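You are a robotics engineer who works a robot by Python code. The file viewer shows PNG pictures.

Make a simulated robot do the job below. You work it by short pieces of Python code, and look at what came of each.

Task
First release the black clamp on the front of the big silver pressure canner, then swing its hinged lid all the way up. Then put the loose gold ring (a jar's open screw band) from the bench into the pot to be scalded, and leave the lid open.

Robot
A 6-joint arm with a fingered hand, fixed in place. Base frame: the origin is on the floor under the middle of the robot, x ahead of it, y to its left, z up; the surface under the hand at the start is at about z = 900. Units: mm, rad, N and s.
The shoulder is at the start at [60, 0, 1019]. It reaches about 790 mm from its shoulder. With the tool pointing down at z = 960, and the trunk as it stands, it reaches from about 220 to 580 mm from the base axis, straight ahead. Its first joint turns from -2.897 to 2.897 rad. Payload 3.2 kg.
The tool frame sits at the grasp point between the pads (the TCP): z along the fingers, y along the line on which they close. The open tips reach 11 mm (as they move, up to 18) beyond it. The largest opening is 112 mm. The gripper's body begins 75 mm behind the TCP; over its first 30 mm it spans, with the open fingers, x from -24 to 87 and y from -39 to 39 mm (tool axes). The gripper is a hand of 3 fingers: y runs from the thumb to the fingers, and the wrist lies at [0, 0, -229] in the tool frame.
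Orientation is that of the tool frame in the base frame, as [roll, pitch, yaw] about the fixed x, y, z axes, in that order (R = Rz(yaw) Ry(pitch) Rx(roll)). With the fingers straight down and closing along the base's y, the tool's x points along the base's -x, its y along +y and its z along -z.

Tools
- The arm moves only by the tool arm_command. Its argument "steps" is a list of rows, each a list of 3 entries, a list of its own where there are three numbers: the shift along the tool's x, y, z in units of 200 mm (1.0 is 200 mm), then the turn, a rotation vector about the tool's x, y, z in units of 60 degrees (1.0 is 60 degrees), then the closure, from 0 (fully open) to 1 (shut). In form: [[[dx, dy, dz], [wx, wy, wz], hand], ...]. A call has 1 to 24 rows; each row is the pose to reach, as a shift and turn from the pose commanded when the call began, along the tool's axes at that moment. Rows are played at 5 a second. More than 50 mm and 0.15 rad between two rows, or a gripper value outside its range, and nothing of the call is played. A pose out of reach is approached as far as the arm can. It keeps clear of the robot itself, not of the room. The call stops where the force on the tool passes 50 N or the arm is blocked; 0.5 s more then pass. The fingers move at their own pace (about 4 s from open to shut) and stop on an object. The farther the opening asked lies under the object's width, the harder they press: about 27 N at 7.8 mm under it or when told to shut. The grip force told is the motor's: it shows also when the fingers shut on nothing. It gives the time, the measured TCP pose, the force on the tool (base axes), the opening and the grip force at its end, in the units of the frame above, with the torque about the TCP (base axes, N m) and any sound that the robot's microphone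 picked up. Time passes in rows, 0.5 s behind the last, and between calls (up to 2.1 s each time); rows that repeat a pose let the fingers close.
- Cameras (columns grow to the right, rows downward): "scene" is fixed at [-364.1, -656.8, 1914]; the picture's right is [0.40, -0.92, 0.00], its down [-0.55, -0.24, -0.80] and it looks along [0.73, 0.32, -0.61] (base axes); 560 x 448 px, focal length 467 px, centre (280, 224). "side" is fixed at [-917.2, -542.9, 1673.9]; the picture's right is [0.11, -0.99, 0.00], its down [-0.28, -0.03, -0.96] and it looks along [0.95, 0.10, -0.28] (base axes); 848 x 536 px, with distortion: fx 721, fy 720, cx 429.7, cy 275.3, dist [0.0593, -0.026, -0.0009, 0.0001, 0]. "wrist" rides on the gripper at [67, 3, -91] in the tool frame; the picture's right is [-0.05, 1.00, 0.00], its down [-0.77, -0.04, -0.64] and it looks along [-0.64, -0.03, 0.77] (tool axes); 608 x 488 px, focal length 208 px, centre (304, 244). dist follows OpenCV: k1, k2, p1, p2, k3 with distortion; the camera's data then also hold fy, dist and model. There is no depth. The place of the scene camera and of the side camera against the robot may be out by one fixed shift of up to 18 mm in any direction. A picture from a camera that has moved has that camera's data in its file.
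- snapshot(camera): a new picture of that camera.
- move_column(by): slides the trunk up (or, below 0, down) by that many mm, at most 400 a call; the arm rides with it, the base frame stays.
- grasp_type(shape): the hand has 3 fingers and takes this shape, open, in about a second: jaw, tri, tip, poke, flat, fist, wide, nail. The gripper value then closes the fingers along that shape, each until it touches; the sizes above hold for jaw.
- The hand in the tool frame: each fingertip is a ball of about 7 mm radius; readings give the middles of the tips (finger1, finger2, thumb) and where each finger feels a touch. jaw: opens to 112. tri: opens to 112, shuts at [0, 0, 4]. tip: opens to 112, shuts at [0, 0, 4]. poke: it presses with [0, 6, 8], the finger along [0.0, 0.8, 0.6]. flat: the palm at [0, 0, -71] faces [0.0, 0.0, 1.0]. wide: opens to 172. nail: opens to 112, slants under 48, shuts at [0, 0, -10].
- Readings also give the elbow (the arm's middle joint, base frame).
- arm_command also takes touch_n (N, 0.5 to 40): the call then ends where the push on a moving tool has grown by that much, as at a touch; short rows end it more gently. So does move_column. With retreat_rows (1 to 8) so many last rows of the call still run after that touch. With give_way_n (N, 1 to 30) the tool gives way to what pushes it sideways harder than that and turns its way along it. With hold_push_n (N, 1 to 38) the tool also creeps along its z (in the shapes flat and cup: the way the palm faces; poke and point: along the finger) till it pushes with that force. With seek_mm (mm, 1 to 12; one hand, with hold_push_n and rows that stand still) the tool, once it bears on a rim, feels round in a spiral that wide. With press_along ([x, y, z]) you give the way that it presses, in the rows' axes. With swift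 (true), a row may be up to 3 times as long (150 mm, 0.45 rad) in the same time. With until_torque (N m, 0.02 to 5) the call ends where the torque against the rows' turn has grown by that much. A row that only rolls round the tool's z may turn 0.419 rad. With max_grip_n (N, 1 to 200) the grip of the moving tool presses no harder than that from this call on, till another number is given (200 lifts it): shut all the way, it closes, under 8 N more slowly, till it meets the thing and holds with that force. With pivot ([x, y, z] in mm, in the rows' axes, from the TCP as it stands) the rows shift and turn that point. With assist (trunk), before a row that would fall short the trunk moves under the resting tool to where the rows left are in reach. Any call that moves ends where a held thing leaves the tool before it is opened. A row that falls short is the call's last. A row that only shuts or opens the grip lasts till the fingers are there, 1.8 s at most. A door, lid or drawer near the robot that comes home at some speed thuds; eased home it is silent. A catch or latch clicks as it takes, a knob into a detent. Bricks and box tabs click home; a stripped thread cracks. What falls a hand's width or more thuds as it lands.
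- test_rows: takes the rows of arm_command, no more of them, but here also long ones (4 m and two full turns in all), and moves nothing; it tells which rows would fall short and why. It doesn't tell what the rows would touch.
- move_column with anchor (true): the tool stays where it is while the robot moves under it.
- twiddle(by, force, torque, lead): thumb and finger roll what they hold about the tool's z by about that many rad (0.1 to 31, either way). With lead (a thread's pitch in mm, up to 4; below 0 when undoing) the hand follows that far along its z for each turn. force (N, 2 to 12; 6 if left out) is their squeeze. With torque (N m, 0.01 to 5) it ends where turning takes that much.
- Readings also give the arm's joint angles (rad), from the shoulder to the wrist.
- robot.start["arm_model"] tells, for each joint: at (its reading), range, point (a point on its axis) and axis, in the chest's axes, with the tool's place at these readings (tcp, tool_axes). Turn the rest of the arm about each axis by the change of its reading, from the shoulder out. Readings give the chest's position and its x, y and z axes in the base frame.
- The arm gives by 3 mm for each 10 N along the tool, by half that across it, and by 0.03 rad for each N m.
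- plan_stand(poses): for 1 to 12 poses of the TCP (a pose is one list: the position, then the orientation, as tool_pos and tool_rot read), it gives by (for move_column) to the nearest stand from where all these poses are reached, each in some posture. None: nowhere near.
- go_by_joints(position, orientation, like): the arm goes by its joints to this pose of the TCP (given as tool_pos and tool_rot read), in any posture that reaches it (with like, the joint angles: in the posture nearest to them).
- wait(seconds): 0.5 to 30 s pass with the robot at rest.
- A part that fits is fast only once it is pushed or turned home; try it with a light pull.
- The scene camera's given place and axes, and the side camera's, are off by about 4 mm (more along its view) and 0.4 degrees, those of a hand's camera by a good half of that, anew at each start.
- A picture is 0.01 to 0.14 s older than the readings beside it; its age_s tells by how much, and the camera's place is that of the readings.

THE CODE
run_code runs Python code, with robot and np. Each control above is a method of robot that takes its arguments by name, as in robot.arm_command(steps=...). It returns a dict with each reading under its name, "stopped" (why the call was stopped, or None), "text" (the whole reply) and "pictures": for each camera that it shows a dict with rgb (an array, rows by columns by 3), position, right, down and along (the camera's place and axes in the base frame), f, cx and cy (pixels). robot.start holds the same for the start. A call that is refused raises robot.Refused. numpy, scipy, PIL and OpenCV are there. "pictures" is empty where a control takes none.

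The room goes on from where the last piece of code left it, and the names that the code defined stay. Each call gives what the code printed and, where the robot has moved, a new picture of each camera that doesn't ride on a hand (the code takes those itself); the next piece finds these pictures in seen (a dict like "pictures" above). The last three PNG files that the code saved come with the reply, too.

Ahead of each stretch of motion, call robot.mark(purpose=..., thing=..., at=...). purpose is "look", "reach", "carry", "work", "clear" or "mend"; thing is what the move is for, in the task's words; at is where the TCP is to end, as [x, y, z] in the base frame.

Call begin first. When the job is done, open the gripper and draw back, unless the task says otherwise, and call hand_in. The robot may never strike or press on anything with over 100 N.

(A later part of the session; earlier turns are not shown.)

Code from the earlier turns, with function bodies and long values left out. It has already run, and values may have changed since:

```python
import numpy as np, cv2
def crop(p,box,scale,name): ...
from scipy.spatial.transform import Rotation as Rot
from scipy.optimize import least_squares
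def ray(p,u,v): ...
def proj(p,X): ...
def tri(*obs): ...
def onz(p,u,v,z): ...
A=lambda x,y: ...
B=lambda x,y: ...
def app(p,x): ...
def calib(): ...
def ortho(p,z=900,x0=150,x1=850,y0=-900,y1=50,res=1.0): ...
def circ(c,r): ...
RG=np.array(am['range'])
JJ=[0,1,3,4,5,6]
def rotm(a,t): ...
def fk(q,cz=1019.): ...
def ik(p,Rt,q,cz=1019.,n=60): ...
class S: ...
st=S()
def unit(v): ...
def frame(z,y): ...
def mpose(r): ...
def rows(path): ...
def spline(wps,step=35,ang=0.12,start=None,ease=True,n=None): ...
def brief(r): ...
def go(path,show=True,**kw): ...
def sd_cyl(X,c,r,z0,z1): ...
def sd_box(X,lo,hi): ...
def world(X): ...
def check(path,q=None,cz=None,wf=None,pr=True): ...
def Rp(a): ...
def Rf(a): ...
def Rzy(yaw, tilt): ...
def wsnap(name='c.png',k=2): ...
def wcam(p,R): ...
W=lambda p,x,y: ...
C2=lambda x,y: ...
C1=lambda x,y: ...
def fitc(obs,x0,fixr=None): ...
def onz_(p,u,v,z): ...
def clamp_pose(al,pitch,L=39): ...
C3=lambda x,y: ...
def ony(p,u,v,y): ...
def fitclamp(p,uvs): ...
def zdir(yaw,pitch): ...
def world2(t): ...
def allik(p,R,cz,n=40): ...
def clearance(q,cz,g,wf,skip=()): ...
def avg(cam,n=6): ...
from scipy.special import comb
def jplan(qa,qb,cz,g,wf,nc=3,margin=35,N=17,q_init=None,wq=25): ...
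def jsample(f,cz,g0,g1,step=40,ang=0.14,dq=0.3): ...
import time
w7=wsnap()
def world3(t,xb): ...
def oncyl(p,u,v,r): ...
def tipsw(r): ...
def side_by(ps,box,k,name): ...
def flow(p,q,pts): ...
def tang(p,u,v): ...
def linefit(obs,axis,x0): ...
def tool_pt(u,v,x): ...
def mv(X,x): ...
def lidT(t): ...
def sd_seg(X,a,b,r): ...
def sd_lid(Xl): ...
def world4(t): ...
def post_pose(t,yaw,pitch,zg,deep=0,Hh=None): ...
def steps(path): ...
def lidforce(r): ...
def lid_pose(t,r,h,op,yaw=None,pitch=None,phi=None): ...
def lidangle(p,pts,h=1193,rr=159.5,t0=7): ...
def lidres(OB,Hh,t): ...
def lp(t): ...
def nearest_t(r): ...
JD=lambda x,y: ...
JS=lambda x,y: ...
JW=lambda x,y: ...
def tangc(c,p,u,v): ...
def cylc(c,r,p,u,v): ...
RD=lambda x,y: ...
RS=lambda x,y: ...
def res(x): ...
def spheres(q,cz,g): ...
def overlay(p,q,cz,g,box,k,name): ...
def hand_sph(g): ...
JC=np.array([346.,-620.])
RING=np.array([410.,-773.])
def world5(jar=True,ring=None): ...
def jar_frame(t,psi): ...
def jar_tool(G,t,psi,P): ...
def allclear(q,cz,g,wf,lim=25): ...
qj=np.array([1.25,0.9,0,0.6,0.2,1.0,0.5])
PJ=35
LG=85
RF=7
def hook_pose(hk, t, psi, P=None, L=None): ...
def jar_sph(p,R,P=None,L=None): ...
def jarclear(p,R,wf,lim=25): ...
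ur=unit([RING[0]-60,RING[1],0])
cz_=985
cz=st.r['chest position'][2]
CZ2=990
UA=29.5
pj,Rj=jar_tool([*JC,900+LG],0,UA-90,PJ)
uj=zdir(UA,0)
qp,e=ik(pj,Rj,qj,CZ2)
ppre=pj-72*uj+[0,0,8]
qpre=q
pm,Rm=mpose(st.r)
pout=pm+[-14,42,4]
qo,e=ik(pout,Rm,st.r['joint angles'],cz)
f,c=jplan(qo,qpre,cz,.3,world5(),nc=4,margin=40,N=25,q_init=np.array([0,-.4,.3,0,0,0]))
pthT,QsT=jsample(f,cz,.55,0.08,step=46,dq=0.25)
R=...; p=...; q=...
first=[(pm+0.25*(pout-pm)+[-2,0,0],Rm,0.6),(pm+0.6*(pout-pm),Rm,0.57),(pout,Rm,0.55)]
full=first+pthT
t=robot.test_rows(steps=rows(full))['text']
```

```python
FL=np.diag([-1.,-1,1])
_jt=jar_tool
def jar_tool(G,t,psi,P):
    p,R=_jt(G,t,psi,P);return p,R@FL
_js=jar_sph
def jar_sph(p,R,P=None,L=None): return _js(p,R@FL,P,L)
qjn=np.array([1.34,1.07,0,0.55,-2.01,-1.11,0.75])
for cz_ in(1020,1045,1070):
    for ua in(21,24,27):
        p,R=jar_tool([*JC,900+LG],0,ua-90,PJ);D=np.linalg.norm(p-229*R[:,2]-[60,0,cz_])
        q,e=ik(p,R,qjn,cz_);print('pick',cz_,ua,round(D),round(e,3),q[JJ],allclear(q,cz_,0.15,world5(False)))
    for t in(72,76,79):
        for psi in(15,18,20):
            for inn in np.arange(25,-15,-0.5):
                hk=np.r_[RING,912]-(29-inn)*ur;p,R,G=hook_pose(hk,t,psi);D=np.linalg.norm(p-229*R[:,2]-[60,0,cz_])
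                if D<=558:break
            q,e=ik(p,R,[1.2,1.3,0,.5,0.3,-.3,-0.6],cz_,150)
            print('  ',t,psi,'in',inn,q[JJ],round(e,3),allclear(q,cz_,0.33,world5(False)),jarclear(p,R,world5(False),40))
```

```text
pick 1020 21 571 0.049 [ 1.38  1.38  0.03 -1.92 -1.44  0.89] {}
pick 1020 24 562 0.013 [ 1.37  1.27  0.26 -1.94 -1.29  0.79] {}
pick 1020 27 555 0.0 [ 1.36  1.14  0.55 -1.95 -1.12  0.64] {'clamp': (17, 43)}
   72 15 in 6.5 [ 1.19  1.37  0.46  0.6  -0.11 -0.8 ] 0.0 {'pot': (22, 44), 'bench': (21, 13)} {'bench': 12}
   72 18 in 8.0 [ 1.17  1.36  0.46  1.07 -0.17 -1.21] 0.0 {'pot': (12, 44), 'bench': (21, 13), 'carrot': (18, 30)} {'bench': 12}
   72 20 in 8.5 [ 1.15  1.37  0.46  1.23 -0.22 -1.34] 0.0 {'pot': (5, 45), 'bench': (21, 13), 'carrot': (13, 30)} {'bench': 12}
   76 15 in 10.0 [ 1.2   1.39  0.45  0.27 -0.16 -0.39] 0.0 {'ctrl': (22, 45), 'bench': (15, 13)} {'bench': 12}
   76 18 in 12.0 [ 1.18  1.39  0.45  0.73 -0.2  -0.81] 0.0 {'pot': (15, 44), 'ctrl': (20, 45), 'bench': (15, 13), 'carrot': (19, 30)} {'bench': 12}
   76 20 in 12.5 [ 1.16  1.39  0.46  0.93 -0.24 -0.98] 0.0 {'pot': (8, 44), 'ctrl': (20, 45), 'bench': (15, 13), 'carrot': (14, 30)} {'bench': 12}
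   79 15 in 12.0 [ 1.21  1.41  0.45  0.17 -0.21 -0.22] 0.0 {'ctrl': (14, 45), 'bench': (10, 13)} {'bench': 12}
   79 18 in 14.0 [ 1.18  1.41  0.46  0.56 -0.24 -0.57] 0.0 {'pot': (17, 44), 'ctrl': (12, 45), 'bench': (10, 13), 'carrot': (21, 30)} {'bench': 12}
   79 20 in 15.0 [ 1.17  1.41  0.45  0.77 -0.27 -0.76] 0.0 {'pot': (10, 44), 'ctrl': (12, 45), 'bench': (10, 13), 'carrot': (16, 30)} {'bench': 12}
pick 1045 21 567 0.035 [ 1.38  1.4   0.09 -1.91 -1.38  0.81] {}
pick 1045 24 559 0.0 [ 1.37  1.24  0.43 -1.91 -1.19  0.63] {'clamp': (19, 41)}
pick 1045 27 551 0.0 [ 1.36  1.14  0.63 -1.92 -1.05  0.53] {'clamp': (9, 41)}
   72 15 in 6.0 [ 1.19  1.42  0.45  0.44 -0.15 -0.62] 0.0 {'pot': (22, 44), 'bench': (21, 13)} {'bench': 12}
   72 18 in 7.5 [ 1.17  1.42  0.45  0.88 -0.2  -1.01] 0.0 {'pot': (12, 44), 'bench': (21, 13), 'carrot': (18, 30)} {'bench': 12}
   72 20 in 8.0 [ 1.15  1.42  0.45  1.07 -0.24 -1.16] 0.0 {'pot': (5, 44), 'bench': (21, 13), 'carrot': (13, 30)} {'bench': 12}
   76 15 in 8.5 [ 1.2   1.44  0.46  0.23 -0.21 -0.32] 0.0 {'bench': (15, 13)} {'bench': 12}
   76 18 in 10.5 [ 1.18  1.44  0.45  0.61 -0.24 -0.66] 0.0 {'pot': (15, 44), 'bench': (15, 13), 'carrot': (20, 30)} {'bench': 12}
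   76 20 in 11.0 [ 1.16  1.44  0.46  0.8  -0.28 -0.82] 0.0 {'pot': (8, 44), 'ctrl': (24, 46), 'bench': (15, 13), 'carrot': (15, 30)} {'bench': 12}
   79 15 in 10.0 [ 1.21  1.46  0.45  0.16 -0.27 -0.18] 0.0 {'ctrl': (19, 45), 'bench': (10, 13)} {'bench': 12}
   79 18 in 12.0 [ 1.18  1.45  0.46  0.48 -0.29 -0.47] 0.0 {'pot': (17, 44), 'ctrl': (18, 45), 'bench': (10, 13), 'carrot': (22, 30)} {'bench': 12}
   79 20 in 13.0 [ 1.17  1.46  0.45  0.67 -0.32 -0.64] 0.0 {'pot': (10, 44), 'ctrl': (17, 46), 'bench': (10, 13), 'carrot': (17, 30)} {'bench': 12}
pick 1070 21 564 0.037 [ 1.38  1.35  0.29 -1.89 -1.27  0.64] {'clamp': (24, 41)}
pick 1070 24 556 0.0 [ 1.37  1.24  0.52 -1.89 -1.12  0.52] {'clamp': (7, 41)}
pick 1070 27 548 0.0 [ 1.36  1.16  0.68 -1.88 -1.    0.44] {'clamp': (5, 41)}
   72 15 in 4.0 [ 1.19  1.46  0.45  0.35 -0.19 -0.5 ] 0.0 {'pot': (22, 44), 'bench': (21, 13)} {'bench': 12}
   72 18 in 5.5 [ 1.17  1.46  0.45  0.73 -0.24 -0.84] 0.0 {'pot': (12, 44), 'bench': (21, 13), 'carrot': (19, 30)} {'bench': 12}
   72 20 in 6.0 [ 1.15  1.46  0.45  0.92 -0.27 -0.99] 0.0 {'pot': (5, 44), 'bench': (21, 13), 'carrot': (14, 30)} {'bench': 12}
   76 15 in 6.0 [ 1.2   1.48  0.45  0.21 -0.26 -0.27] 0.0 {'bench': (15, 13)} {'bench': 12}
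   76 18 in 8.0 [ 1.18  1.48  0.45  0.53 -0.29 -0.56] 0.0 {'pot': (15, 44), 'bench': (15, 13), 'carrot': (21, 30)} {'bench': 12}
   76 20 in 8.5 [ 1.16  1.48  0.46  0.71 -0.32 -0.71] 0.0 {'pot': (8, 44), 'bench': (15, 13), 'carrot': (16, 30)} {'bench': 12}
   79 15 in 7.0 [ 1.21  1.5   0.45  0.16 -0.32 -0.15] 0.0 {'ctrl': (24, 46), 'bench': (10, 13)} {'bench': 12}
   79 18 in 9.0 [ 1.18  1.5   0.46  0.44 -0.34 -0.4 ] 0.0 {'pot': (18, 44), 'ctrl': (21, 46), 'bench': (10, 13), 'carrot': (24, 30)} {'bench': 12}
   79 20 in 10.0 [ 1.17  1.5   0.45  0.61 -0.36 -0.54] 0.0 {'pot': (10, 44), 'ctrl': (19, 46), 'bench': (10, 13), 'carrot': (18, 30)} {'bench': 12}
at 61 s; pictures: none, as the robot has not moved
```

```python
CZ2=1020;UA=27
def jar_state(p,R):
    P=np.radians(PJ);Rr=R@FL;a=Rr@np.array([-np.cos(P),0,np.sin(P)]);u=Rr@np.array([np.sin(P),0,np.cos(P)]);G=p+4*R[:,2]
    dn=np.array([0,0,-1.]);n=dn-(dn@a)*a;s_=np.linalg.norm(n);n=n/np.sqrt(s_*s_+0.002)
    hk=G+(LG-RF)*a+(38-RF)*n+RF*dn
    return hk,np.degrees(np.arctan2(-Rr[2,1],-a[2])),np.degrees(np.arctan2(-u[1],u[0]))-90,np.degrees(np.arcsin(u[2])),G+30*a
def tplan(qa,qb,cz,g,wf,extra,nc=4,N=21,margin=22,wq=40,x0=None,jarm=20,nfev=60):
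    u=np.linspace(0,1,N);free_end=qb is None;n=nc+(0 if free_end else 1)
    bern=lambda x:np.array([comb(n,k)*x**k*(1-x)**(n-k) for k in range(n+1)])
    Bm=np.array([bern(x) for x in u])
    def ctrl(x):
        Cq=np.zeros((n+1,7));Cq[0]=qa
        if not free_end:Cq[-1]=qb
        Cq[1:nc+1,JJ]=x.reshape(nc,6);return Cq
    def res(x):
        Q=Bm@ctrl(x);F=[fk(q,cz) for q in Q];X=np.array([f[0] for f in F]);Rr=Rot.from_matrix([f[1] for f in F])
        r=[np.diff(X,axis=0).ravel(),150*(Rr[:-1].inv()*Rr[1:]).as_rotvec().ravel(),wq*np.diff(Q,axis=0).ravel()]
        SP=[spheres(q,cz,g) for q in Q];C=np.vstack([a[0] for a in SP]);rad=np.concatenate([a[1] for a in SP])
        r.append(2*np.maximum(0,margin-(np.min(list(wf(C).values()),0)-rad)))
        if jarm:
            C=np.vstack([jar_sph(f[0],f[1])[0] for f in F]);r.append(2*np.maximum(0,jarm+7-np.min([v for k,v in wf(C).items() if k!='bench'],0)))
        for s_,q,f in zip(u,Q,F): r.append(extra(s_,q,f[0],f[1]))
        r.append(2000*np.maximum(0,np.maximum(Q-RG[:,1]+.08,RG[:,0]+.08-Q))[:,JJ].ravel())
        return np.concatenate(r)
    if x0 is None: x0=np.array([(qa+((qa if free_end else qb)-qa)*k/n)[JJ] for k in range(1,nc+1)])
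    o=least_squares(res,np.ravel(x0),max_nfev=nfev);Cq=ctrl(o.x)
    return (lambda x:bern(x)@Cq),o.cost
def showj(pth,Qs,cz,wf):
    for (p,R,g),q in zip(pth,Qs):
        hk,t,psi,rho,com=jar_state(p,R);print(hk.round(),'t%.0f psi%.0f rho%.1f'%(t,psi,rho),q[JJ],allclear(q,cz,.33,wf),{k:v for k,v in jarclear(p,R,wf).items() if k!='bench'})
pj,Rj=jar_tool([*JC,900+LG],0,UA-90,PJ);qp,e=ik(pj,Rj,qjn,CZ2)
pl=pj+[0,0,14]-8*ur;ql,e=ik(pl,Rj,qp,CZ2);print(ql[JJ],e,allclear(ql,CZ2,.33,world5(False)))
hk0=np.r_[RING,923]-(29-12.5)*ur;ph,Rh,G=hook_pose(hk0,77,17.5);qh,e=ik(ph,Rh,[1.2,1.3,0,.5,0.3,-.3,-0.6],CZ2,150);print(qh[JJ],e)
def ex_out(s_,q,p,R):
    hk,t,psi,rho,com=jar_state(p,R)
    return np.array([4*rho,1.5*(hk[2]-np.interp(s_,[0,.3,1],[914,922,923])),600*max(0,0.46+0.1*(1-s_)-q[3]),300*max(0,q[5]+0.19+0.25*(1-s_))])
t0=time.time();fo,c=tplan(ql,qh,CZ2,.33,world5(False),ex_out);print(c,time.time()-t0)
pthO,QsO=jsample(fo,CZ2,1,1,step=25,ang=0.12,dq=0.22);showj(pthO,QsO,CZ2,world5(False))
```

```text
[ 1.36  1.06  0.65 -1.94 -1.1   0.61] 6.644268538243817e-07 {'clamp': (13, 43)}
[ 1.18  1.37  0.46  0.64 -0.19 -0.72] 1.3551787200429002e-05
4321.165494314978 9.632335424423218
[ 323. -635.  914.] t5 psi-59 rho0.5 [ 1.38  1.09  0.58 -1.93 -1.13  0.74] {'clamp': (20, 41)} {}
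[ 321. -636.  915.] t11 psi-55 rho0.6 [ 1.39  1.11  0.55 -1.92 -1.14  0.87] {'clamp': (22, 41)} {}
[ 321. -635.  917.] t15 psi-51 rho0.6 [ 1.39  1.11  0.54 -1.92 -1.13  0.97] {'clamp': (24, 41)} {}
[ 323. -635.  919.] t20 psi-46 rho0.4 [ 1.4   1.1   0.55 -1.92 -1.1   1.06] {'clamp': (24, 41)} {}
[ 326. -637.  920.] t25 psi-42 rho0.3 [ 1.4   1.1   0.57 -1.91 -1.05  1.13] {'clamp': (24, 41)} {}
[ 331. -640.  921.] t30 psi-37 rho0.3 [ 1.4   1.1   0.6  -1.89 -1.    1.19] {'clamp': (24, 41)} {}
[ 337. -644.  922.] t35 psi-33 rho0.3 [ 1.4   1.1   0.63 -1.86 -0.93  1.23] {'clamp': (23, 41)} {'carrot': 23}
[ 344. -650.  922.] t40 psi-28 rho0.3 [ 1.39  1.1   0.65 -1.82 -0.87  1.25] {'clamp': (23, 41)} {'carrot': 21}
[ 351. -657.  922.] t45 psi-24 rho0.3 [ 1.39  1.11  0.68 -1.76 -0.8   1.26] {'clamp': (23, 41)} {'carrot': 20}
[ 359. -665.  922.] t50 psi-20 rho0.4 [ 1.38  1.12  0.7  -1.68 -0.73  1.24] {'clamp': (22, 41)} {'carrot': 20}
[ 366. -675.  922.] t55 psi-15 rho0.4 [ 1.37  1.13  0.73 -1.57 -0.65  1.2 ] {'clamp': (22, 41)} {'carrot': 22}
[ 373. -687.  922.] t60 psi-11 rho0.5 [ 1.36  1.15  0.74 -1.43 -0.58  1.12] {'clamp': (22, 41)} {}
[ 380. -699.  922.] t65 psi-6 rho0.6 [ 1.34  1.17  0.76 -1.25 -0.51  1.  ] {'clamp': (21, 41)} {}
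[ 386. -711.  922.] t68 psi-2 rho0.6 [ 1.32  1.19  0.76 -1.04 -0.44  0.85] {'clamp': (21, 41)} {}
[ 391. -721.  923.] t71 psi2 rho0.6 [ 1.3   1.21  0.75 -0.83 -0.39  0.67] {'clamp': (21, 41)} {}
[ 394. -729.  923.] t73 psi5 rho0.5 [ 1.27  1.22  0.74 -0.62 -0.35  0.49] {'clamp': (22, 41)} {}
[ 397. -735.  923.] t74 psi8 rho0.5 [ 1.25  1.24  0.72 -0.41 -0.31  0.3 ] {'clamp': (24, 41)} {}
[ 399. -741.  923.] t75 psi11 rho0.4 [ 1.23  1.26  0.69 -0.2  -0.28  0.11] {} {}
[ 401. -745.  922.] t76 psi13 rho0.2 [ 1.21  1.28  0.65  0.01 -0.25 -0.09] {} {}
[ 402. -750.  922.] t76 psi15 rho0.1 [ 1.2   1.31  0.6   0.22 -0.23 -0.3 ] {'pot': (25, 44), 'bench': (25, 13)} {}
[ 403. -754.  922.] t76 psi16 rho0.0 [ 1.19  1.34  0.54  0.43 -0.21 -0.51] {'pot': (20, 44), 'bench': (24, 13), 'carrot': (24, 30)} {}
[ 403. -758.  923.] t77 psi17 rho0.0 [ 1.18  1.37  0.46  0.64 -0.19 -0.72] {'pot': (18, 44), 'bench': (24, 13), 'carrot': (21, 30)} {}
at 61 s; pictures: none, as the robot has not moved
```

```python
cz=st.r['chest position'][2];qc=np.array(st.r['joint angles'])
uj=zdir(UA,0);ppre=pj-70*uj+[0,0,10]
qpre,e=ik(ppre,Rj,qp,CZ2);print(qpre[JJ],[allclear(qpre,c_,.05,world5(),50) for c_ in(1105,1060,1020)])
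def lin(qa,qb,n=15,g=0.3,c_=None,wf=None): return [clearance(qa+(qb-qa)*u,c_ or cz,g,wf or world5())[0] for u in np.linspace(0,1,n)]
print('direct',lin(qc,qpre))
for dz in(40,80,120,150):
    qv,e=ik(ppre+[-5,0,cz-CZ2+dz]+[0,dz*0.25,0],Rj,qpre,cz);print(dz,qv[JJ],round(e,3),lin(qc,qv),lin(qv,qpre,6))
    print([fk(qc+(qv-qc)*u,cz)[0].round().tolist() for u in np.linspace(0,1,7)])
```

```text
[ 1.46  0.87  1.05 -1.8  -1.06  0.3 ] [{}, {}, {'clamp': (48, 43), 'jar': (43, 6)}]
direct [107, 107, 106, 105, 107, 107, 99, 89, 81, 57, 30, 37, 39, 23, 66]
40 [ 1.47  0.79  1.05 -1.83 -1.12  0.4 ] 0.0 [107, 107, 107, 107, 107, 107, 107, 105, 100, 86, 55, 39, 59, 21, 53] [53, 55, 58, 61, 65, 66]
[[416.0, -341.0, 1331.0], [380.0, -433.0, 1346.0], [357.0, -500.0, 1379.0], [359.0, -539.0, 1393.0], [370.0, -559.0, 1354.0], [354.0, -571.0, 1255.0], [276.0, -577.0, 1123.0]]
80 [ 1.47  0.72  1.02 -1.87 -1.18  0.52] 0.0 [107, 107, 107, 107, 107, 107, 107, 107, 107, 107, 86, 58, 56, 49, 51] [51, 50, 50, 53, 60, 66]
[[416.0, -341.0, 1331.0], [377.0, -432.0, 1356.0], [353.0, -495.0, 1401.0], [358.0, -525.0, 1425.0], [373.0, -540.0, 1392.0], [359.0, -553.0, 1294.0], [276.0, -567.0, 1163.0]]
120 [ 1.47  0.67  0.95 -1.89 -1.26  0.66] 0.0 [107, 107, 107, 107, 107, 107, 107, 107, 107, 107, 107, 88, 70, 66, 62] [62, 55, 48, 48, 55, 66]
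[[416.0, -341.0, 1331.0], [375.0, -432.0, 1368.0], [350.0, -489.0, 1427.0], [357.0, -511.0, 1461.0], [376.0, -519.0, 1433.0], [364.0, -533.0, 1334.0], [276.0, -557.0, 1203.0]]
150 [ 1.47  0.65  0.88 -1.9  -1.34  0.77] 0.0 [107, 107, 107, 107, 107, 107, 107, 107, 107, 107, 107, 107, 89, 87, 64] [64, 63, 51, 47, 52, 66]
[[416.0, -341.0, 1331.0], [373.0, -432.0, 1378.0], [348.0, -485.0, 1448.0], [356.0, -499.0, 1491.0], [379.0, -501.0, 1465.0], [368.0, -517.0, 1364.0], [276.0, -549.0, 1233.0]]
at 61 s; pictures: none, as the robot has not moved
```

```python
ppre=pj-85*uj+[0,-12,12]
qpre,e=ik(ppre,Rj,qp,CZ2);cl=lin(qc,qpre,41,0.33);print(qpre[JJ],min(cl))
if min(cl)>=33:
    r=robot.go_by_joints(position=[float(v) for v in ppre+[0,0,cz-CZ2]],orientation=[float(v) for v in Rot.from_matrix(Rj).as_euler('xyz')],like=[float(v) for v in qpre]);st.r=r;brief(r)
    if not r['stopped']:
        r=robot.move_column(by=float(CZ2-r['chest position'][2]));st.r=r;brief(r)
        r=robot.grasp_type(shape='jaw');st.r=r;brief(r);st.g=0
    st.p,st.R=mpose(r);print(ppre)
    w21=wsnap()
```

```text
[ 1.49  0.88  1.01 -1.8  -1.1   0.33] 27
at 61 s; pictures: none, as the robot has not moved
```

```python
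print(cl)
r=robot.go_by_joints(position=[float(v) for v in ppre+[0,0,cz-CZ2]],orientation=[float(v) for v in Rot.from_matrix(Rj).as_euler('xyz')],like=[float(v) for v in qpre]);st.r=r;brief(r)
if not r['stopped']:
    r=robot.move_column(by=float(CZ2-r['chest position'][2]));st.r=r;brief(r)
    r=robot.grasp_type(shape='jaw');st.r=r;brief(r);st.g=0
st.p,st.R=mpose(r);print(ppre)
w21=wsnap()
```

```text
[107, 107, 107, 107, 107, 107, 107, 107, 107, 107, 107, 107, 107, 107, 107, 107, 105, 101, 98, 95, 92, 89, 86, 84, 82, 71, 60, 50, 42, 38, 38, 43, 52, 64, 51, 35, 27, 35, 43, 59, 70]
t: 64.6
tool_pos: [268.0, -591.7, 1084.0]
tool_rot: [-3.137, 0.959, 2.674]
wrist_force: [0.2, -0.5, 0.2]
ft_torque: [0.01, 0.01, -0.01]
gripper_width: 74.5
gripper_force: 0.1
shape: tip
fingertips: [[9.2, 44.0, 4.7], [-10.5, 43.2, 4.8], [-0.5, -45.0, 3.4]]
joint angles: [1.491, 0.88, 0.0, 1.018, -1.801, -1.096, 0.321]
elbow: [80.4, -251.5, 1268.7]
chest position: [0.2, 1.4, 1105.4]
t: 66.2
tool_pos: [268.9, -592.8, 999.4]
tool_rot: [-3.136, 0.96, 2.676]
wrist_force: [-0.1, 0.3, -0.5]
ft_torque: [0.03, 0.03, 0.01]
gripper_width: 74.5
gripper_force: 0.1
shape: tip
fingertips: [[9.2, 44.0, 4.7], [-10.5, 43.2, 4.8], [-0.5, -45.0, 3.4]]
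joint angles: [1.491, 0.88, 0.0, 1.019, -1.801, -1.094, 0.321]
elbow: [78.3, -248.8, 1186.3]
chest position: [0.7, -0.5, 1021.1]
t: 67.1
tool_pos: [268.8, -592.7, 999.1]
tool_rot: [-3.135, 0.959, 2.675]
wrist_force: [0.1, -0.3, 0.0]
ft_torque: [0.0, 0.02, -0.02]
gripper_width: 111.9
gripper_force: 0.1
shape: jaw
fingertips: [[9.6, 61.8, 4.1], [-10.4, 62.4, 5.0], [0.6, -62.6, 3.8]]
joint angles: [1.491, 0.88, 0.0, 1.019, -1.801, -1.094, 0.319]
elbow: [78.3, -248.8, 1186.3]
chest position: [0.6, -0.5, 1021.1]
[ 267.34 -591.92  999.29]
at 67 s; pictures: scene, side, c.png
```

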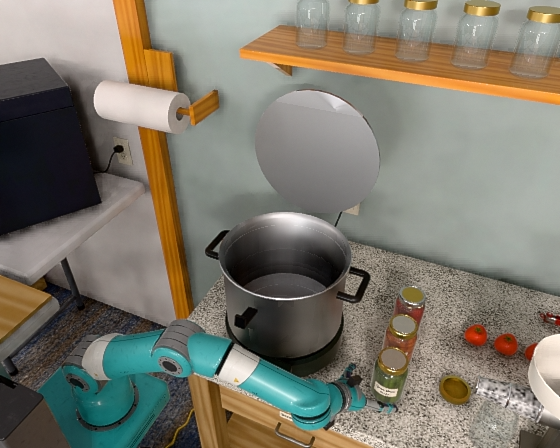

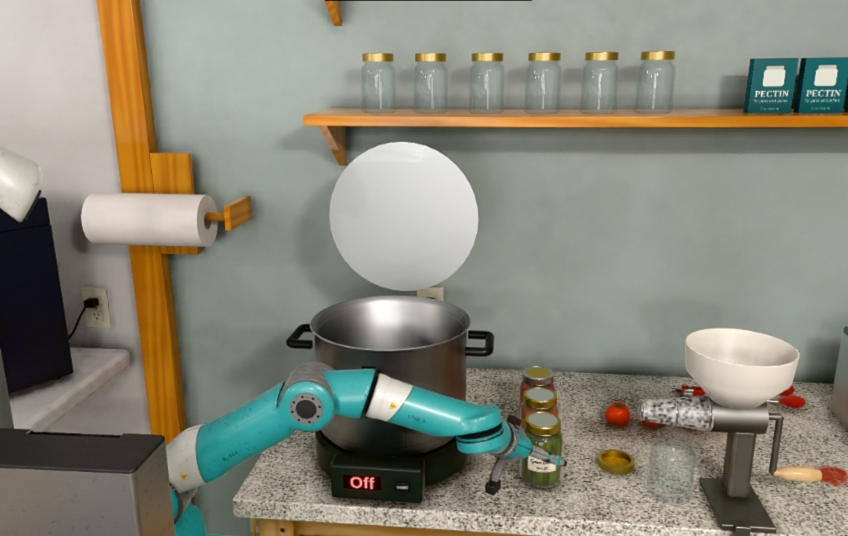

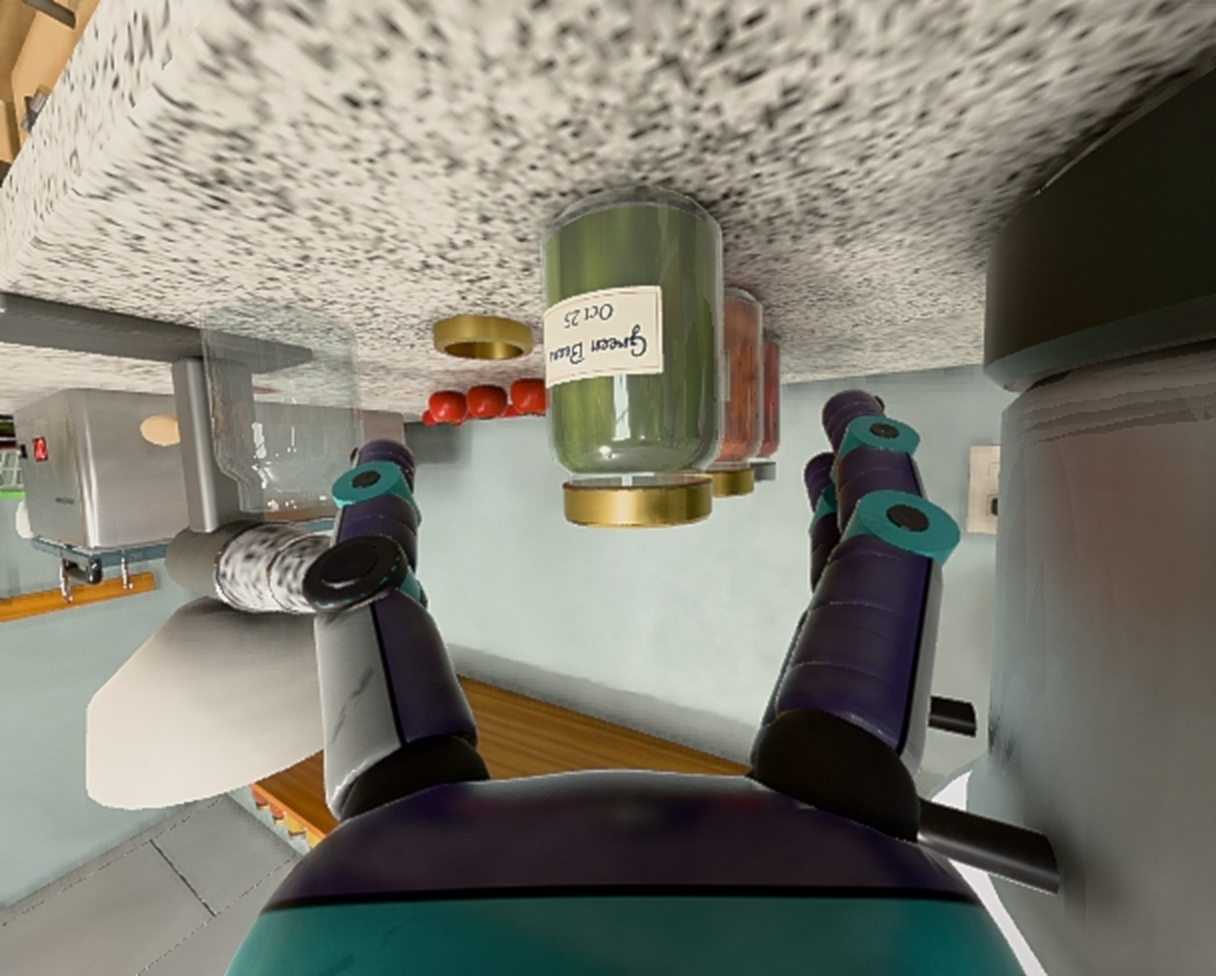

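```python
crop(w21,(205,85,385,275),6,'a.png')
def axisfit(obs,x0):
    def res(x):
        out=[]
        for a in obs:
            o,d=ray(*a);n=unit(np.cross(d,[0,0,1]));out.append(abs((o-[x[0],x[1],0])@n)-x[2])
        return out
    o=least_squares(res,x0);print(o.x,np.round(o.fun,1));return o.x
xj=axisfit([W(w21,541,250),W(w21,721,240),W(w21,547,410),W(w21,724,400),JW(100,550),JW(540,740),JW(200,365),JW(700,555)],[346,-620,38])
print([tangc(xj,*W(w21,*a)) for a in[(541,245),(548,425),(552,450),(562,468),(570,480),(563,487),(565,515),(721,232),(724,420),(720,447),(712,465),(703,474),(711,482),(711,512)]])
print('bottom',cylc(xj,34,*W(w21,632,186)),'band',cylc(xj,34,*W(w21,637,487)),cylc(xj,34,*W(w21,637,527)))
xr=axisfit([W(w21,432,335),W(w21,532,335),RD(202,320),RD(791,380),RS(232,420),RS(730,540),JW(992,455),(w7,490+307/6,255+395/6)],[410,-773,36])
print('ring z',cylc(xr,36,*W(w21,482,315)),cylc(xr,36,*W(w21,482,337)),'radial',np.hypot(xr[0]-60,xr[1]))
print(w21['position'],wcam(st.p,st.R)['position'],fk(np.array(st.r['joint angles']),1021.1)[0])
```

```text
[ 343.14 -618.11   38.66] [ 0.5  0.4  1.1  0.7  0.  -1.6 -0.9 -0. ]
[(39.0, 903.3), (39.6, 980.4), (38.3, 991.5), (34.2, 999.8), (30.8, 1005.4), (34.2, 1008.4), (33.8, 1021.3), (39.1, 903.3), (39.2, 981.4), (37.3, 992.9), (33.8, 1000.7), (29.9, 1004.6), (33.3, 1008.2), (33.0, 1021.7)]
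bottom [ 312.91 -602.53  898.05] band [ 312.25 -603.89 1007.32] [ 312.06 -604.31 1022.75]
[ 409.55 -772.22   35.15] [ 2.1  0.2  0.8 -0.3 -1.  -0.2  0.5 -2.2]
ring z [ 382.98 -747.93  896.99] [ 382.43 -748.54  911.55] radial 847.6465338331436
[ 167.8 -537.   995.2] [ 169.54 -538.67  996.5 ] [ 266.68 -592.23 1000.13]
at 67 s; pictures: a.png
```

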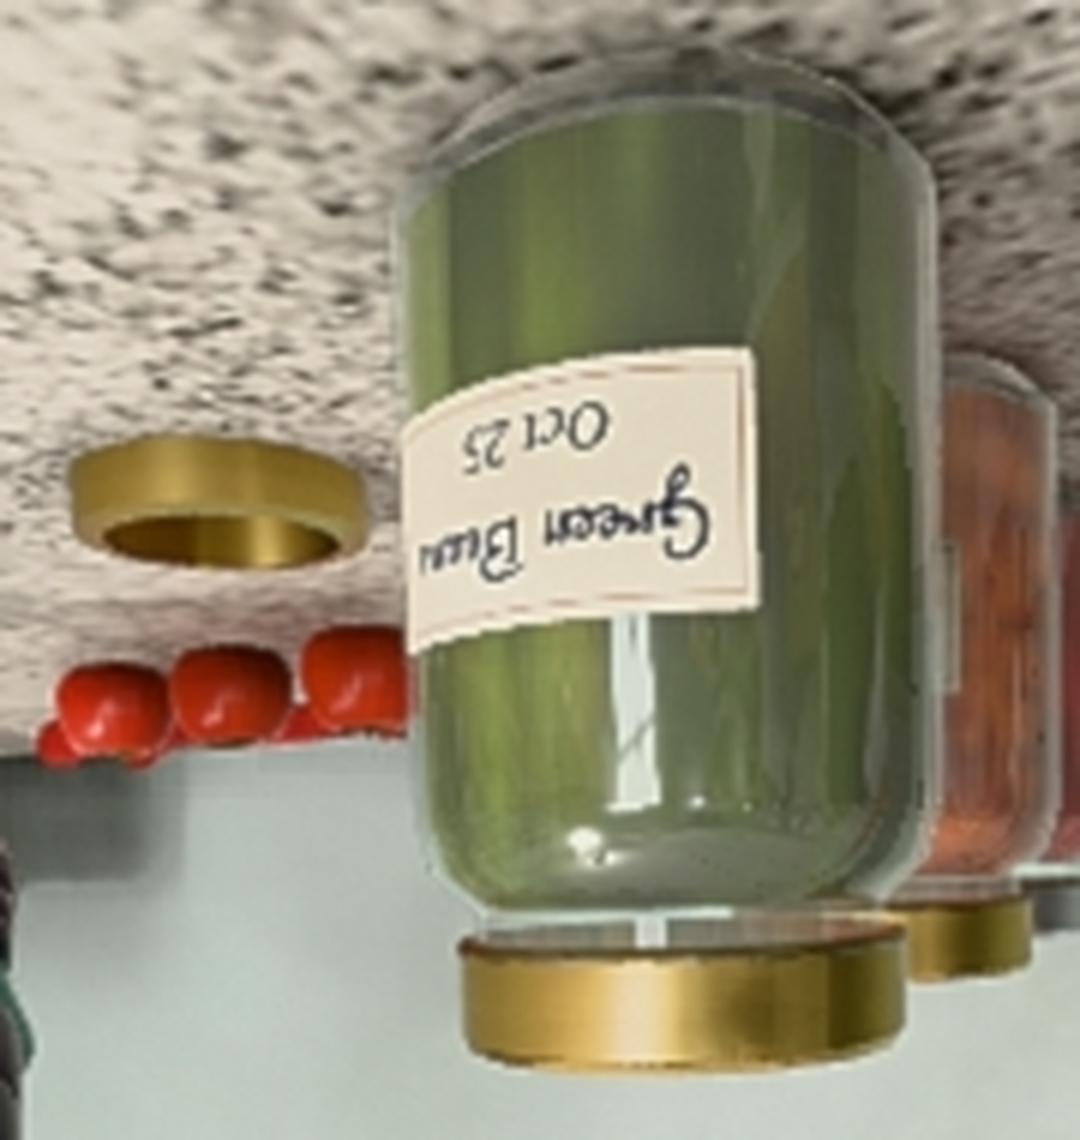

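```python
JC=np.array([345.,-619.3]);LG=83.5;CZ2=1020.5;RING=np.array([410,-772.5])
pj,Rj=jar_tool([*JC,899.5+LG],0,UA-90-0.5,PJ)
pth=spline([(pj-30*uj+[0,0,2],Rj,0.05),(pj,Rj,0.12)],step=18)
q=check(pth,wf=world5(False))
r=go(pth)
if not r['stopped']:
    r=go([(pj,Rj,1.0)])
print(tipsw(r))
w22=wsnap()
```

```text
0 [ 276. -594.  997.] [ 1.47  0.9   0.99 -1.81 -1.08  0.33] dq0.02 e0.000 clamp 41 49
1 [ 292. -597.  992.] [ 1.45  0.93  0.95 -1.82 -1.07  0.36] dq0.04 e0.000 clamp 41 41
2 [ 306. -601.  989.] [ 1.42  0.97  0.89 -1.84 -1.06  0.4 ] dq0.06 e0.000 clamp 41 32
3 [ 321. -607.  987.] [ 1.39  1.02  0.8  -1.87 -1.07  0.46] dq0.09 e0.000 clamp 41 23
4 [ 335. -614.  986.] [ 1.37  1.09  0.65 -1.91 -1.09  0.56] dq0.14 e0.000 clamp 41 18
5 [ 342. -618.  985.] [ 1.36  1.14  0.55 -1.94 -1.12  0.62] dq0.10 e0.000 clamp 43 18
stopped: None
t: 68.7
tool_pos: [341.0, -617.8, 985.2]
tool_rot: [3.134, 0.961, 2.672]
wrist_force: [0.2, 0.7, 0.6]
ft_torque: [0.01, 0.02, -0.01]
gripper_width: 96.5
gripper_force: 0.1
shape: jaw
fingertips: [[9.9, 53.5, 5.0], [-9.9, 54.5, 6.7], [0.4, -53.2, 5.1]]
joint angles: [1.363, 1.138, 0.0, 0.553, -1.932, -1.127, 0.625]
elbow: [117.8, -275.2, 1112.8]
joints allow a turn about the tool's z of: [2.269, -3.665]
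chest position: [0.6, -0.5, 1021.1]
stopped: None
t: 70.6
tool_pos: [341.0, -617.7, 985.3]
tool_rot: [3.135, 0.961, 2.674]
wrist_force: [1.2, 1.8, 0.6]
mean force: [0.47, 0.59, -0.09]
ft_torque: [-0.02, 0.03, 0.0]
gripper_width: 68.9
gripper_force: 27.5
shape: jaw
fingertips: [[9.6, 42.3, 4.0], [-10.7, 42.3, 3.5], [0.4, -44.4, 3.4]]
touch: [[9.1, 37.8, 5.3], [-8.5, 38.0, 4.1], [0.1, -40.0, 4.2]]
joint angles: [1.363, 1.134, 0.0, 0.56, -1.93, -1.122, 0.62]
elbow: [117.7, -275.1, 1112.5]
joints allow a turn about the tool's z of: [2.269, -3.665]
chest position: [0.7, -0.3, 1021.1]
[[ 357.89 -578.81  975.3 ]
 [ 367.9  -583.87  992.23]
 [ 323.5  -658.57  982.86]]
at 71 s; pictures: scene, side, c.png
```

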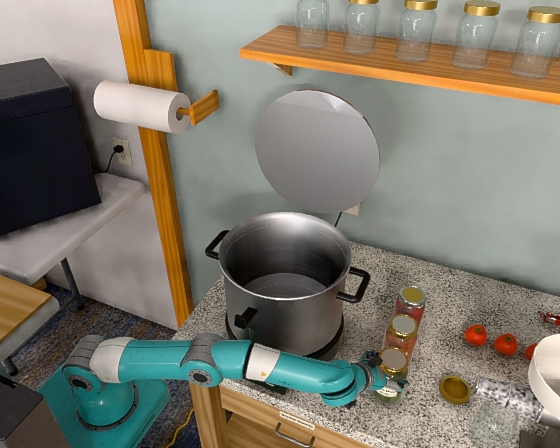

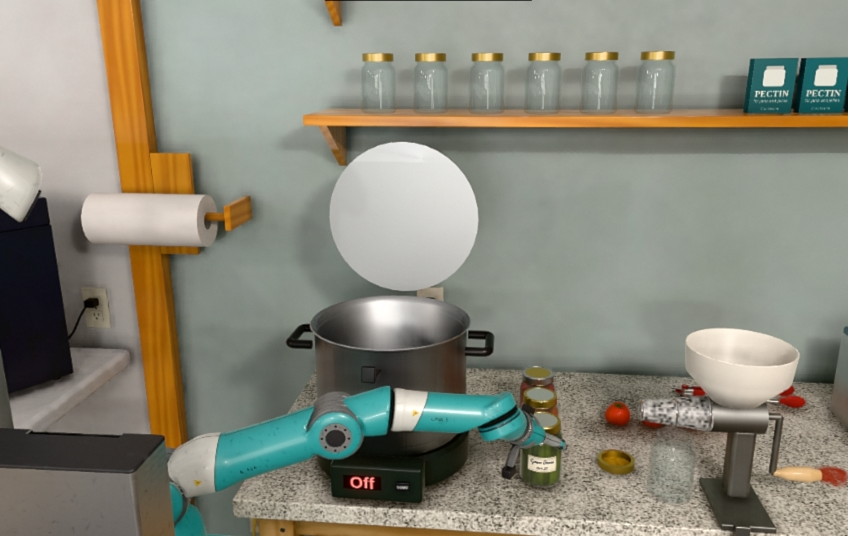

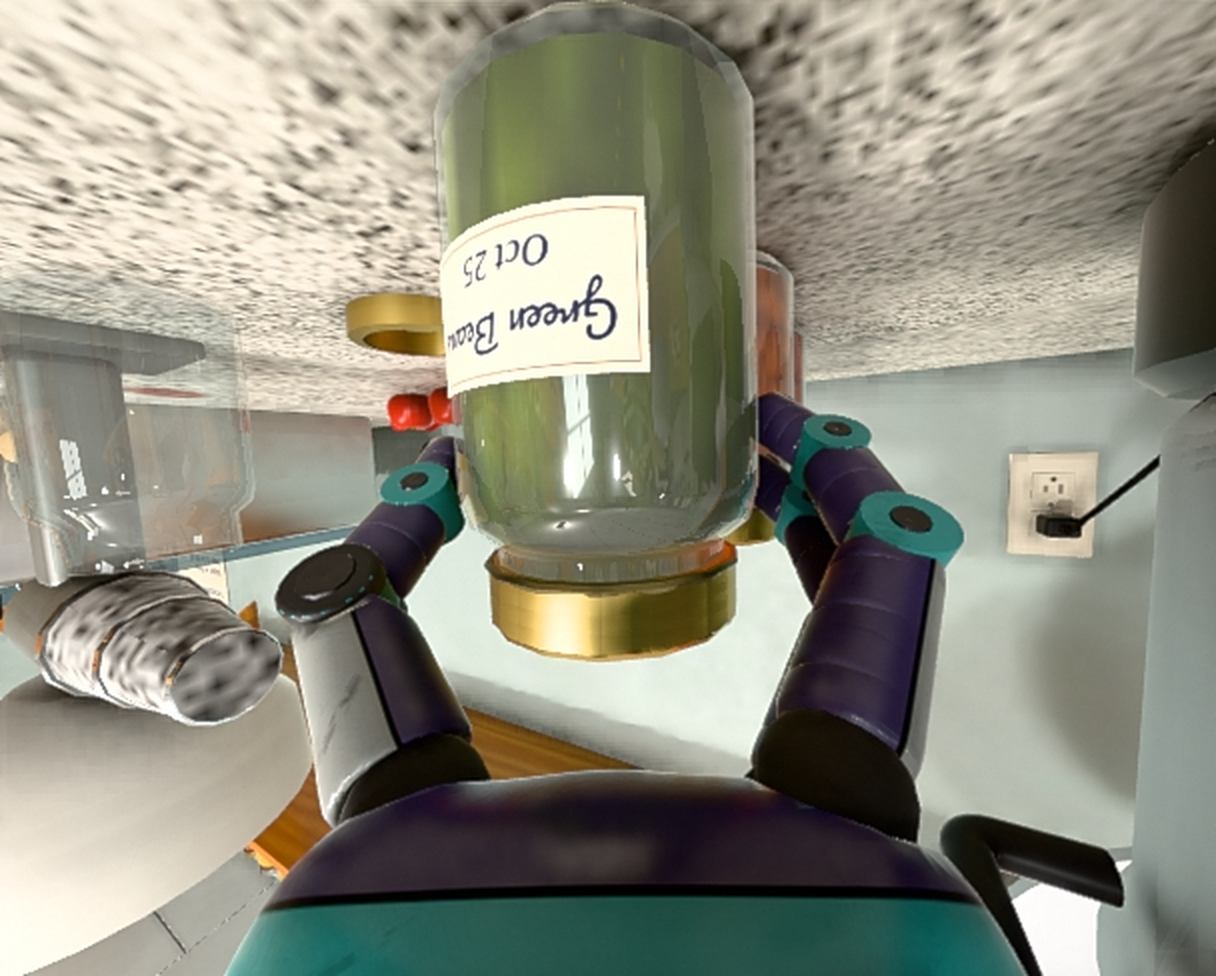

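```python
ur=unit([RING[0]-60,RING[1],0])
hk0=np.r_[RING,925]-(29-11)*ur;ph,Rh,G=hook_pose(hk0,77,17.5)
robot.mark(purpose='carry',thing='jar of beans, to rake in the gold ring',at=[float(v) for v in ph.round()])
pl=pj+[-10,3,14]
r=go([(pj+[-0.5,0.5,4],Rj,1),(pj+[-4,1.5,9],Rj,1),(pl,Rj,1)],touch_n=14)
w23=wsnap()
LBL={'a':(321,99),'b':(324,185),'c':(225,195),'d':(268,124),'band':(306,292)}
flow(w22,w23,LBL)
```

```text
stopped: None
t: 71.7
tool_pos: [331.2, -615.7, 997.8]
tool_rot: [3.135, 0.961, 2.674]
wrist_force: [-0.4, -0.2, -6.8]
ft_torque: [0.05, 0.03, -0.02]
gripper_width: 68.9
gripper_force: 27.5
shape: jaw
fingertips: [[9.6, 42.3, 4.0], [-10.7, 42.3, 3.5], [0.4, -44.4, 3.4]]
touch: [[9.5, 38.1, 5.4], [-9.1, 38.2, 4.0], [-0.1, -40.1, 4.7]]
joint angles: [1.382, 1.087, 0.0, 0.604, -1.92, -1.143, 0.614]
elbow: [113.8, -270.8, 1128.4]
joints allow a turn about the tool's z of: [2.269, -3.665]
chest position: [0.9, -0.9, 1021.1]
{'a': [-0.35, -0.75], 'b': [-0.83, -1.14], 'c': [-0.13, -1.52], 'd': [-0.37, -0.99], 'band': [-1.89, -0.7]}
at 72 s; pictures: scene, side, c.png
```

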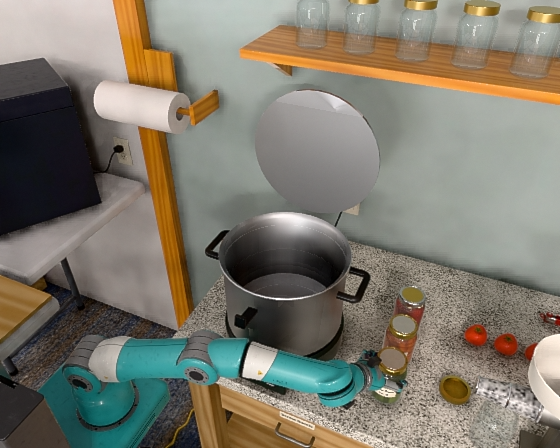

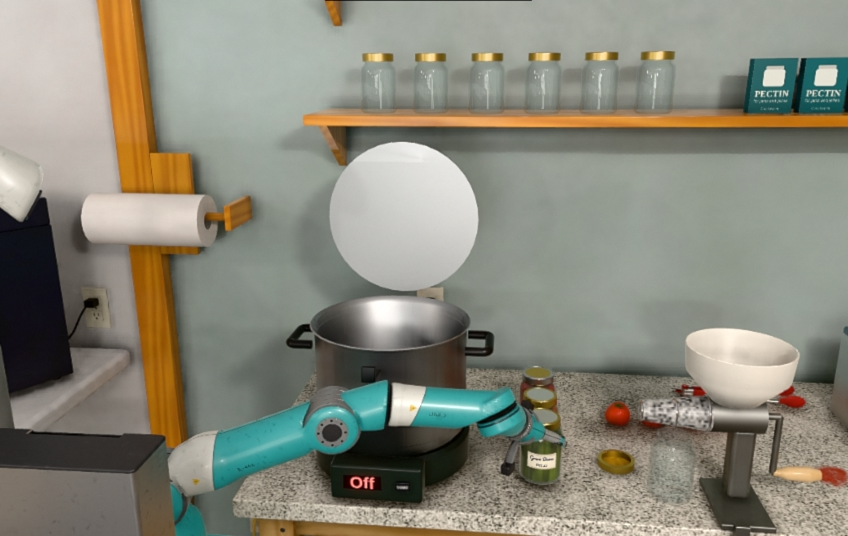

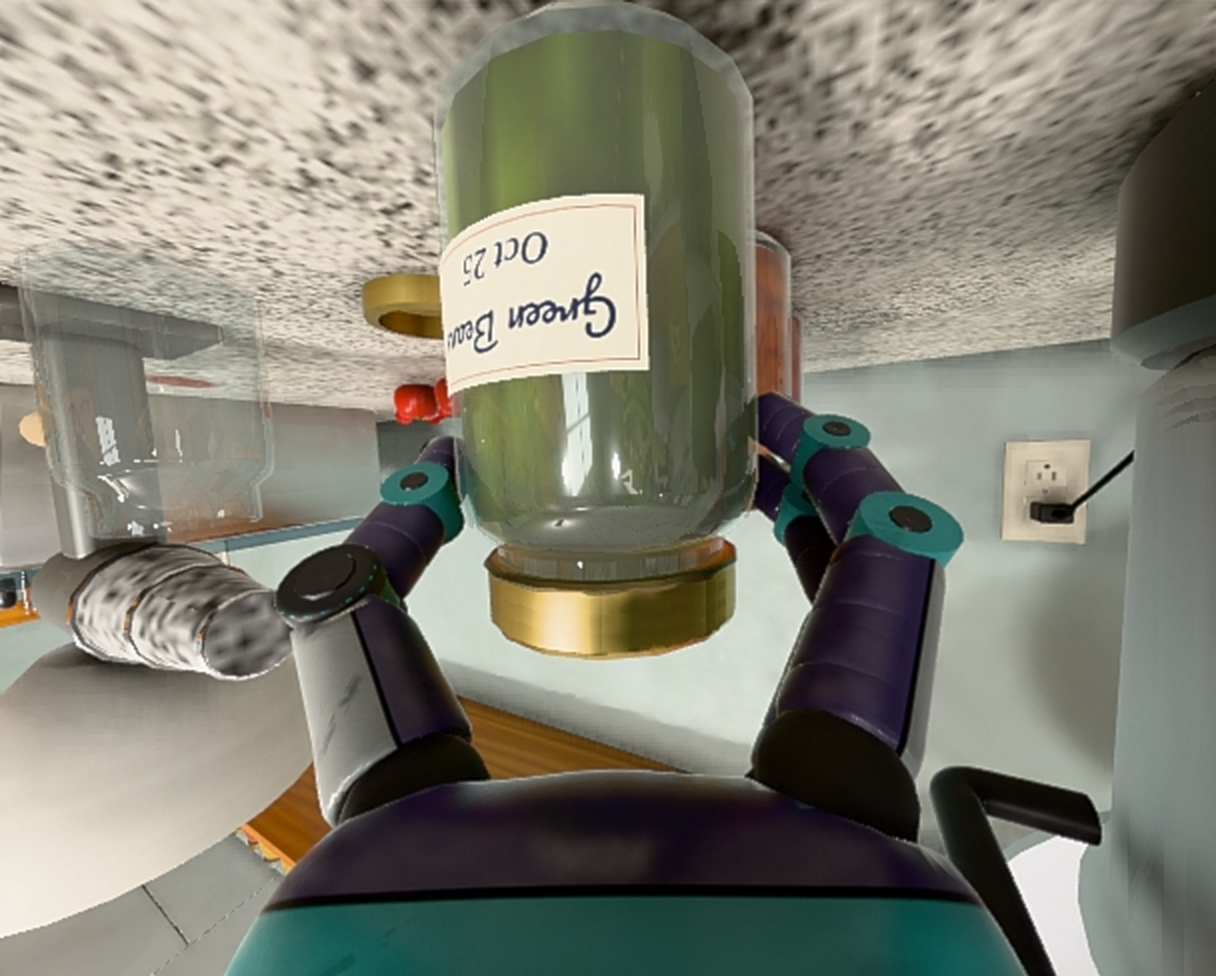

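```python
CZ2=1021;LG=84
ql,e=ik(pl,Rj,st.r['joint angles'],CZ2)
hk0=np.r_[RING,926]-(29-11)*ur;ph,Rh,G=hook_pose(hk0,77,17.5);qh,e=ik(ph,Rh,[1.2,1.3,0,.5,0.3,-.3,-0.6],CZ2,150);print(qh[JJ],e)
def ex_out(s_,q,p,R):
    hk,t,psi,rho,com=jar_state(p,R)
    return np.array([4*rho,1.5*(hk[2]-np.interp(s_,[0,.3,1],[914,920,926])),600*max(0,0.48+0.1*(1-s_)-q[3]),300*max(0,q[5]+0.19+0.25*(1-s_))])
fo,c=tplan(ql,qh,CZ2,.33,world5(False),ex_out)
pthO,QsO=jsample(fo,CZ2,1,1,step=25,ang=0.125,dq=0.2);showj(pthO,QsO,CZ2,world5(False))
t=robot.test_rows(steps=rows(pthO[:24]))['text'];print(t)
if t.startswith('every'):
    r=go(pthO[:11])
    w24=wsnap();flow(w22,w24,LBL);print(jar_state(*mpose(r)))
```

```text
[ 1.18  1.35  0.51  0.6  -0.21 -0.66] 4.949511525204972e-06
[ 320. -639.  914.] t5 psi-59 rho0.3 [ 1.38  1.1   0.58 -1.93 -1.13  0.74] {'clamp': (21, 41)} {}
[ 319. -639.  915.] t10 psi-54 rho0.4 [ 1.39  1.1   0.57 -1.93 -1.12  0.86] {'clamp': (21, 41)} {}
[ 320. -638.  917.] t15 psi-49 rho0.4 [ 1.39  1.1   0.58 -1.93 -1.09  0.96] {'clamp': (22, 41)} {}
[ 323. -638.  918.] t20 psi-45 rho0.4 [ 1.39  1.09  0.59 -1.92 -1.05  1.05] {'clamp': (22, 41)} {}
[ 327. -639.  919.] t26 psi-40 rho0.3 [ 1.39  1.09  0.61 -1.91 -1.01  1.12] {'clamp': (22, 41)} {}
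[ 332. -642.  920.] t31 psi-35 rho0.3 [ 1.39  1.09  0.63 -1.88 -0.96  1.18] {'clamp': (23, 41)} {}
[ 339. -646.  920.] t36 psi-31 rho0.3 [ 1.39  1.1   0.65 -1.84 -0.9   1.22] {'clamp': (23, 41)} {'carrot': 23}
[ 346. -652.  920.] t42 psi-27 rho0.3 [ 1.39  1.1   0.67 -1.79 -0.84  1.24] {'clamp': (23, 41)} {'carrot': 21}
[ 354. -660.  921.] t47 psi-22 rho0.3 [ 1.39  1.12  0.69 -1.72 -0.77  1.24] {'clamp': (22, 41)} {'carrot': 19}
[ 362. -670.  921.] t52 psi-18 rho0.4 [ 1.38  1.13  0.71 -1.62 -0.69  1.22] {'clamp': (22, 41)} {'carrot': 21}
[ 371. -681.  922.] t58 psi-13 rho0.5 [ 1.37  1.15  0.73 -1.5  -0.62  1.16] {'clamp': (22, 41)} {'carrot': 23}
[ 378. -694.  922.] t63 psi-8 rho0.6 [ 1.35  1.17  0.74 -1.34 -0.54  1.06] {'clamp': (22, 41)} {}
[ 385. -706.  923.] t67 psi-4 rho0.6 [ 1.33  1.19  0.75 -1.14 -0.47  0.93] {'clamp': (21, 41)} {}
[ 389. -716.  924.] t70 psi0 rho0.6 [ 1.31  1.2   0.75 -0.95 -0.41  0.77] {'clamp': (21, 41)} {}
[ 393. -724.  924.] t72 psi3 rho0.5 [ 1.28  1.22  0.74 -0.76 -0.37  0.61] {'clamp': (21, 41)} {}
[ 396. -731.  924.] t74 psi6 rho0.5 [ 1.26  1.23  0.73 -0.56 -0.33  0.44] {'clamp': (22, 41)} {}
[ 398. -736.  924.] t75 psi9 rho0.4 [ 1.25  1.25  0.71 -0.37 -0.3   0.27] {'clamp': (24, 41)} {}
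[ 400. -741.  925.] t75 psi11 rho0.3 [ 1.23  1.27  0.68 -0.18 -0.28  0.09] {} {}
[ 401. -745.  925.] t76 psi13 rho0.3 [ 1.21  1.28  0.65  0.02 -0.26 -0.1 ] {} {}
[ 402. -749.  925.] t76 psi15 rho0.2 [ 1.2   1.3   0.61  0.21 -0.24 -0.28] {'pot': (25, 44)} {}
[ 403. -753.  926.] t77 psi16 rho0.1 [ 1.19  1.33  0.56  0.41 -0.23 -0.47] {'pot': (20, 44), 'carrot': (24, 30)} {}
[ 403. -756.  926.] t77 psi17 rho0.0 [ 1.18  1.35  0.51  0.6  -0.21 -0.66] {'pot': (17, 44), 'carrot': (21, 30)} {}
every row is in reach
fingertips at the last pose, as now bent (base frame): [[355.0, -735.0, 1020.0], [336.0, -741.0, 1023.0], [327.0, -732.0, 938.0]]
stopped: None
t: 74.6
tool_pos: [320.1, -690.2, 997.3]
tool_rot: [1.911, 0.456, 0.923]
wrist_force: [0.4, 1.0, -6.3]
ft_torque: [-0.02, 0.14, 0.0]
gripper_width: 67.5
gripper_force: 27.1
shape: jaw
fingertips: [[10.6, 40.8, 3.9], [-10.7, 40.5, 4.7], [0.0, -46.0, 3.1]]
touch: [[8.3, 35.7, 5.0], [-8.6, 36.2, 3.6], [0.8, -42.4, 3.8]]
joint angles: [1.372, 1.148, 0.0, 0.723, -1.501, -0.628, 1.169]
elbow: [117.1, -275.3, 1113.1]
joints allow a turn about the tool's z of: [1.745, -4.189]
chest position: [0.5, -0.6, 1021.0]
{'a': [-24.81, 8.96], 'b': [-17.03, -46.18], 'c': [-89.54, 62.39], 'd': [3.52, -0.09], 'band': [-207.08, 14.99]}
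(array([ 370.16, -681.84,  921.89]), np.float64(57.820722115125186), np.float64(-13.437996022069399), np.float64(0.41112144352054353), array([ 347.48, -687.15,  980.12]))
at 75 s; pictures: scene, side, c.png
```

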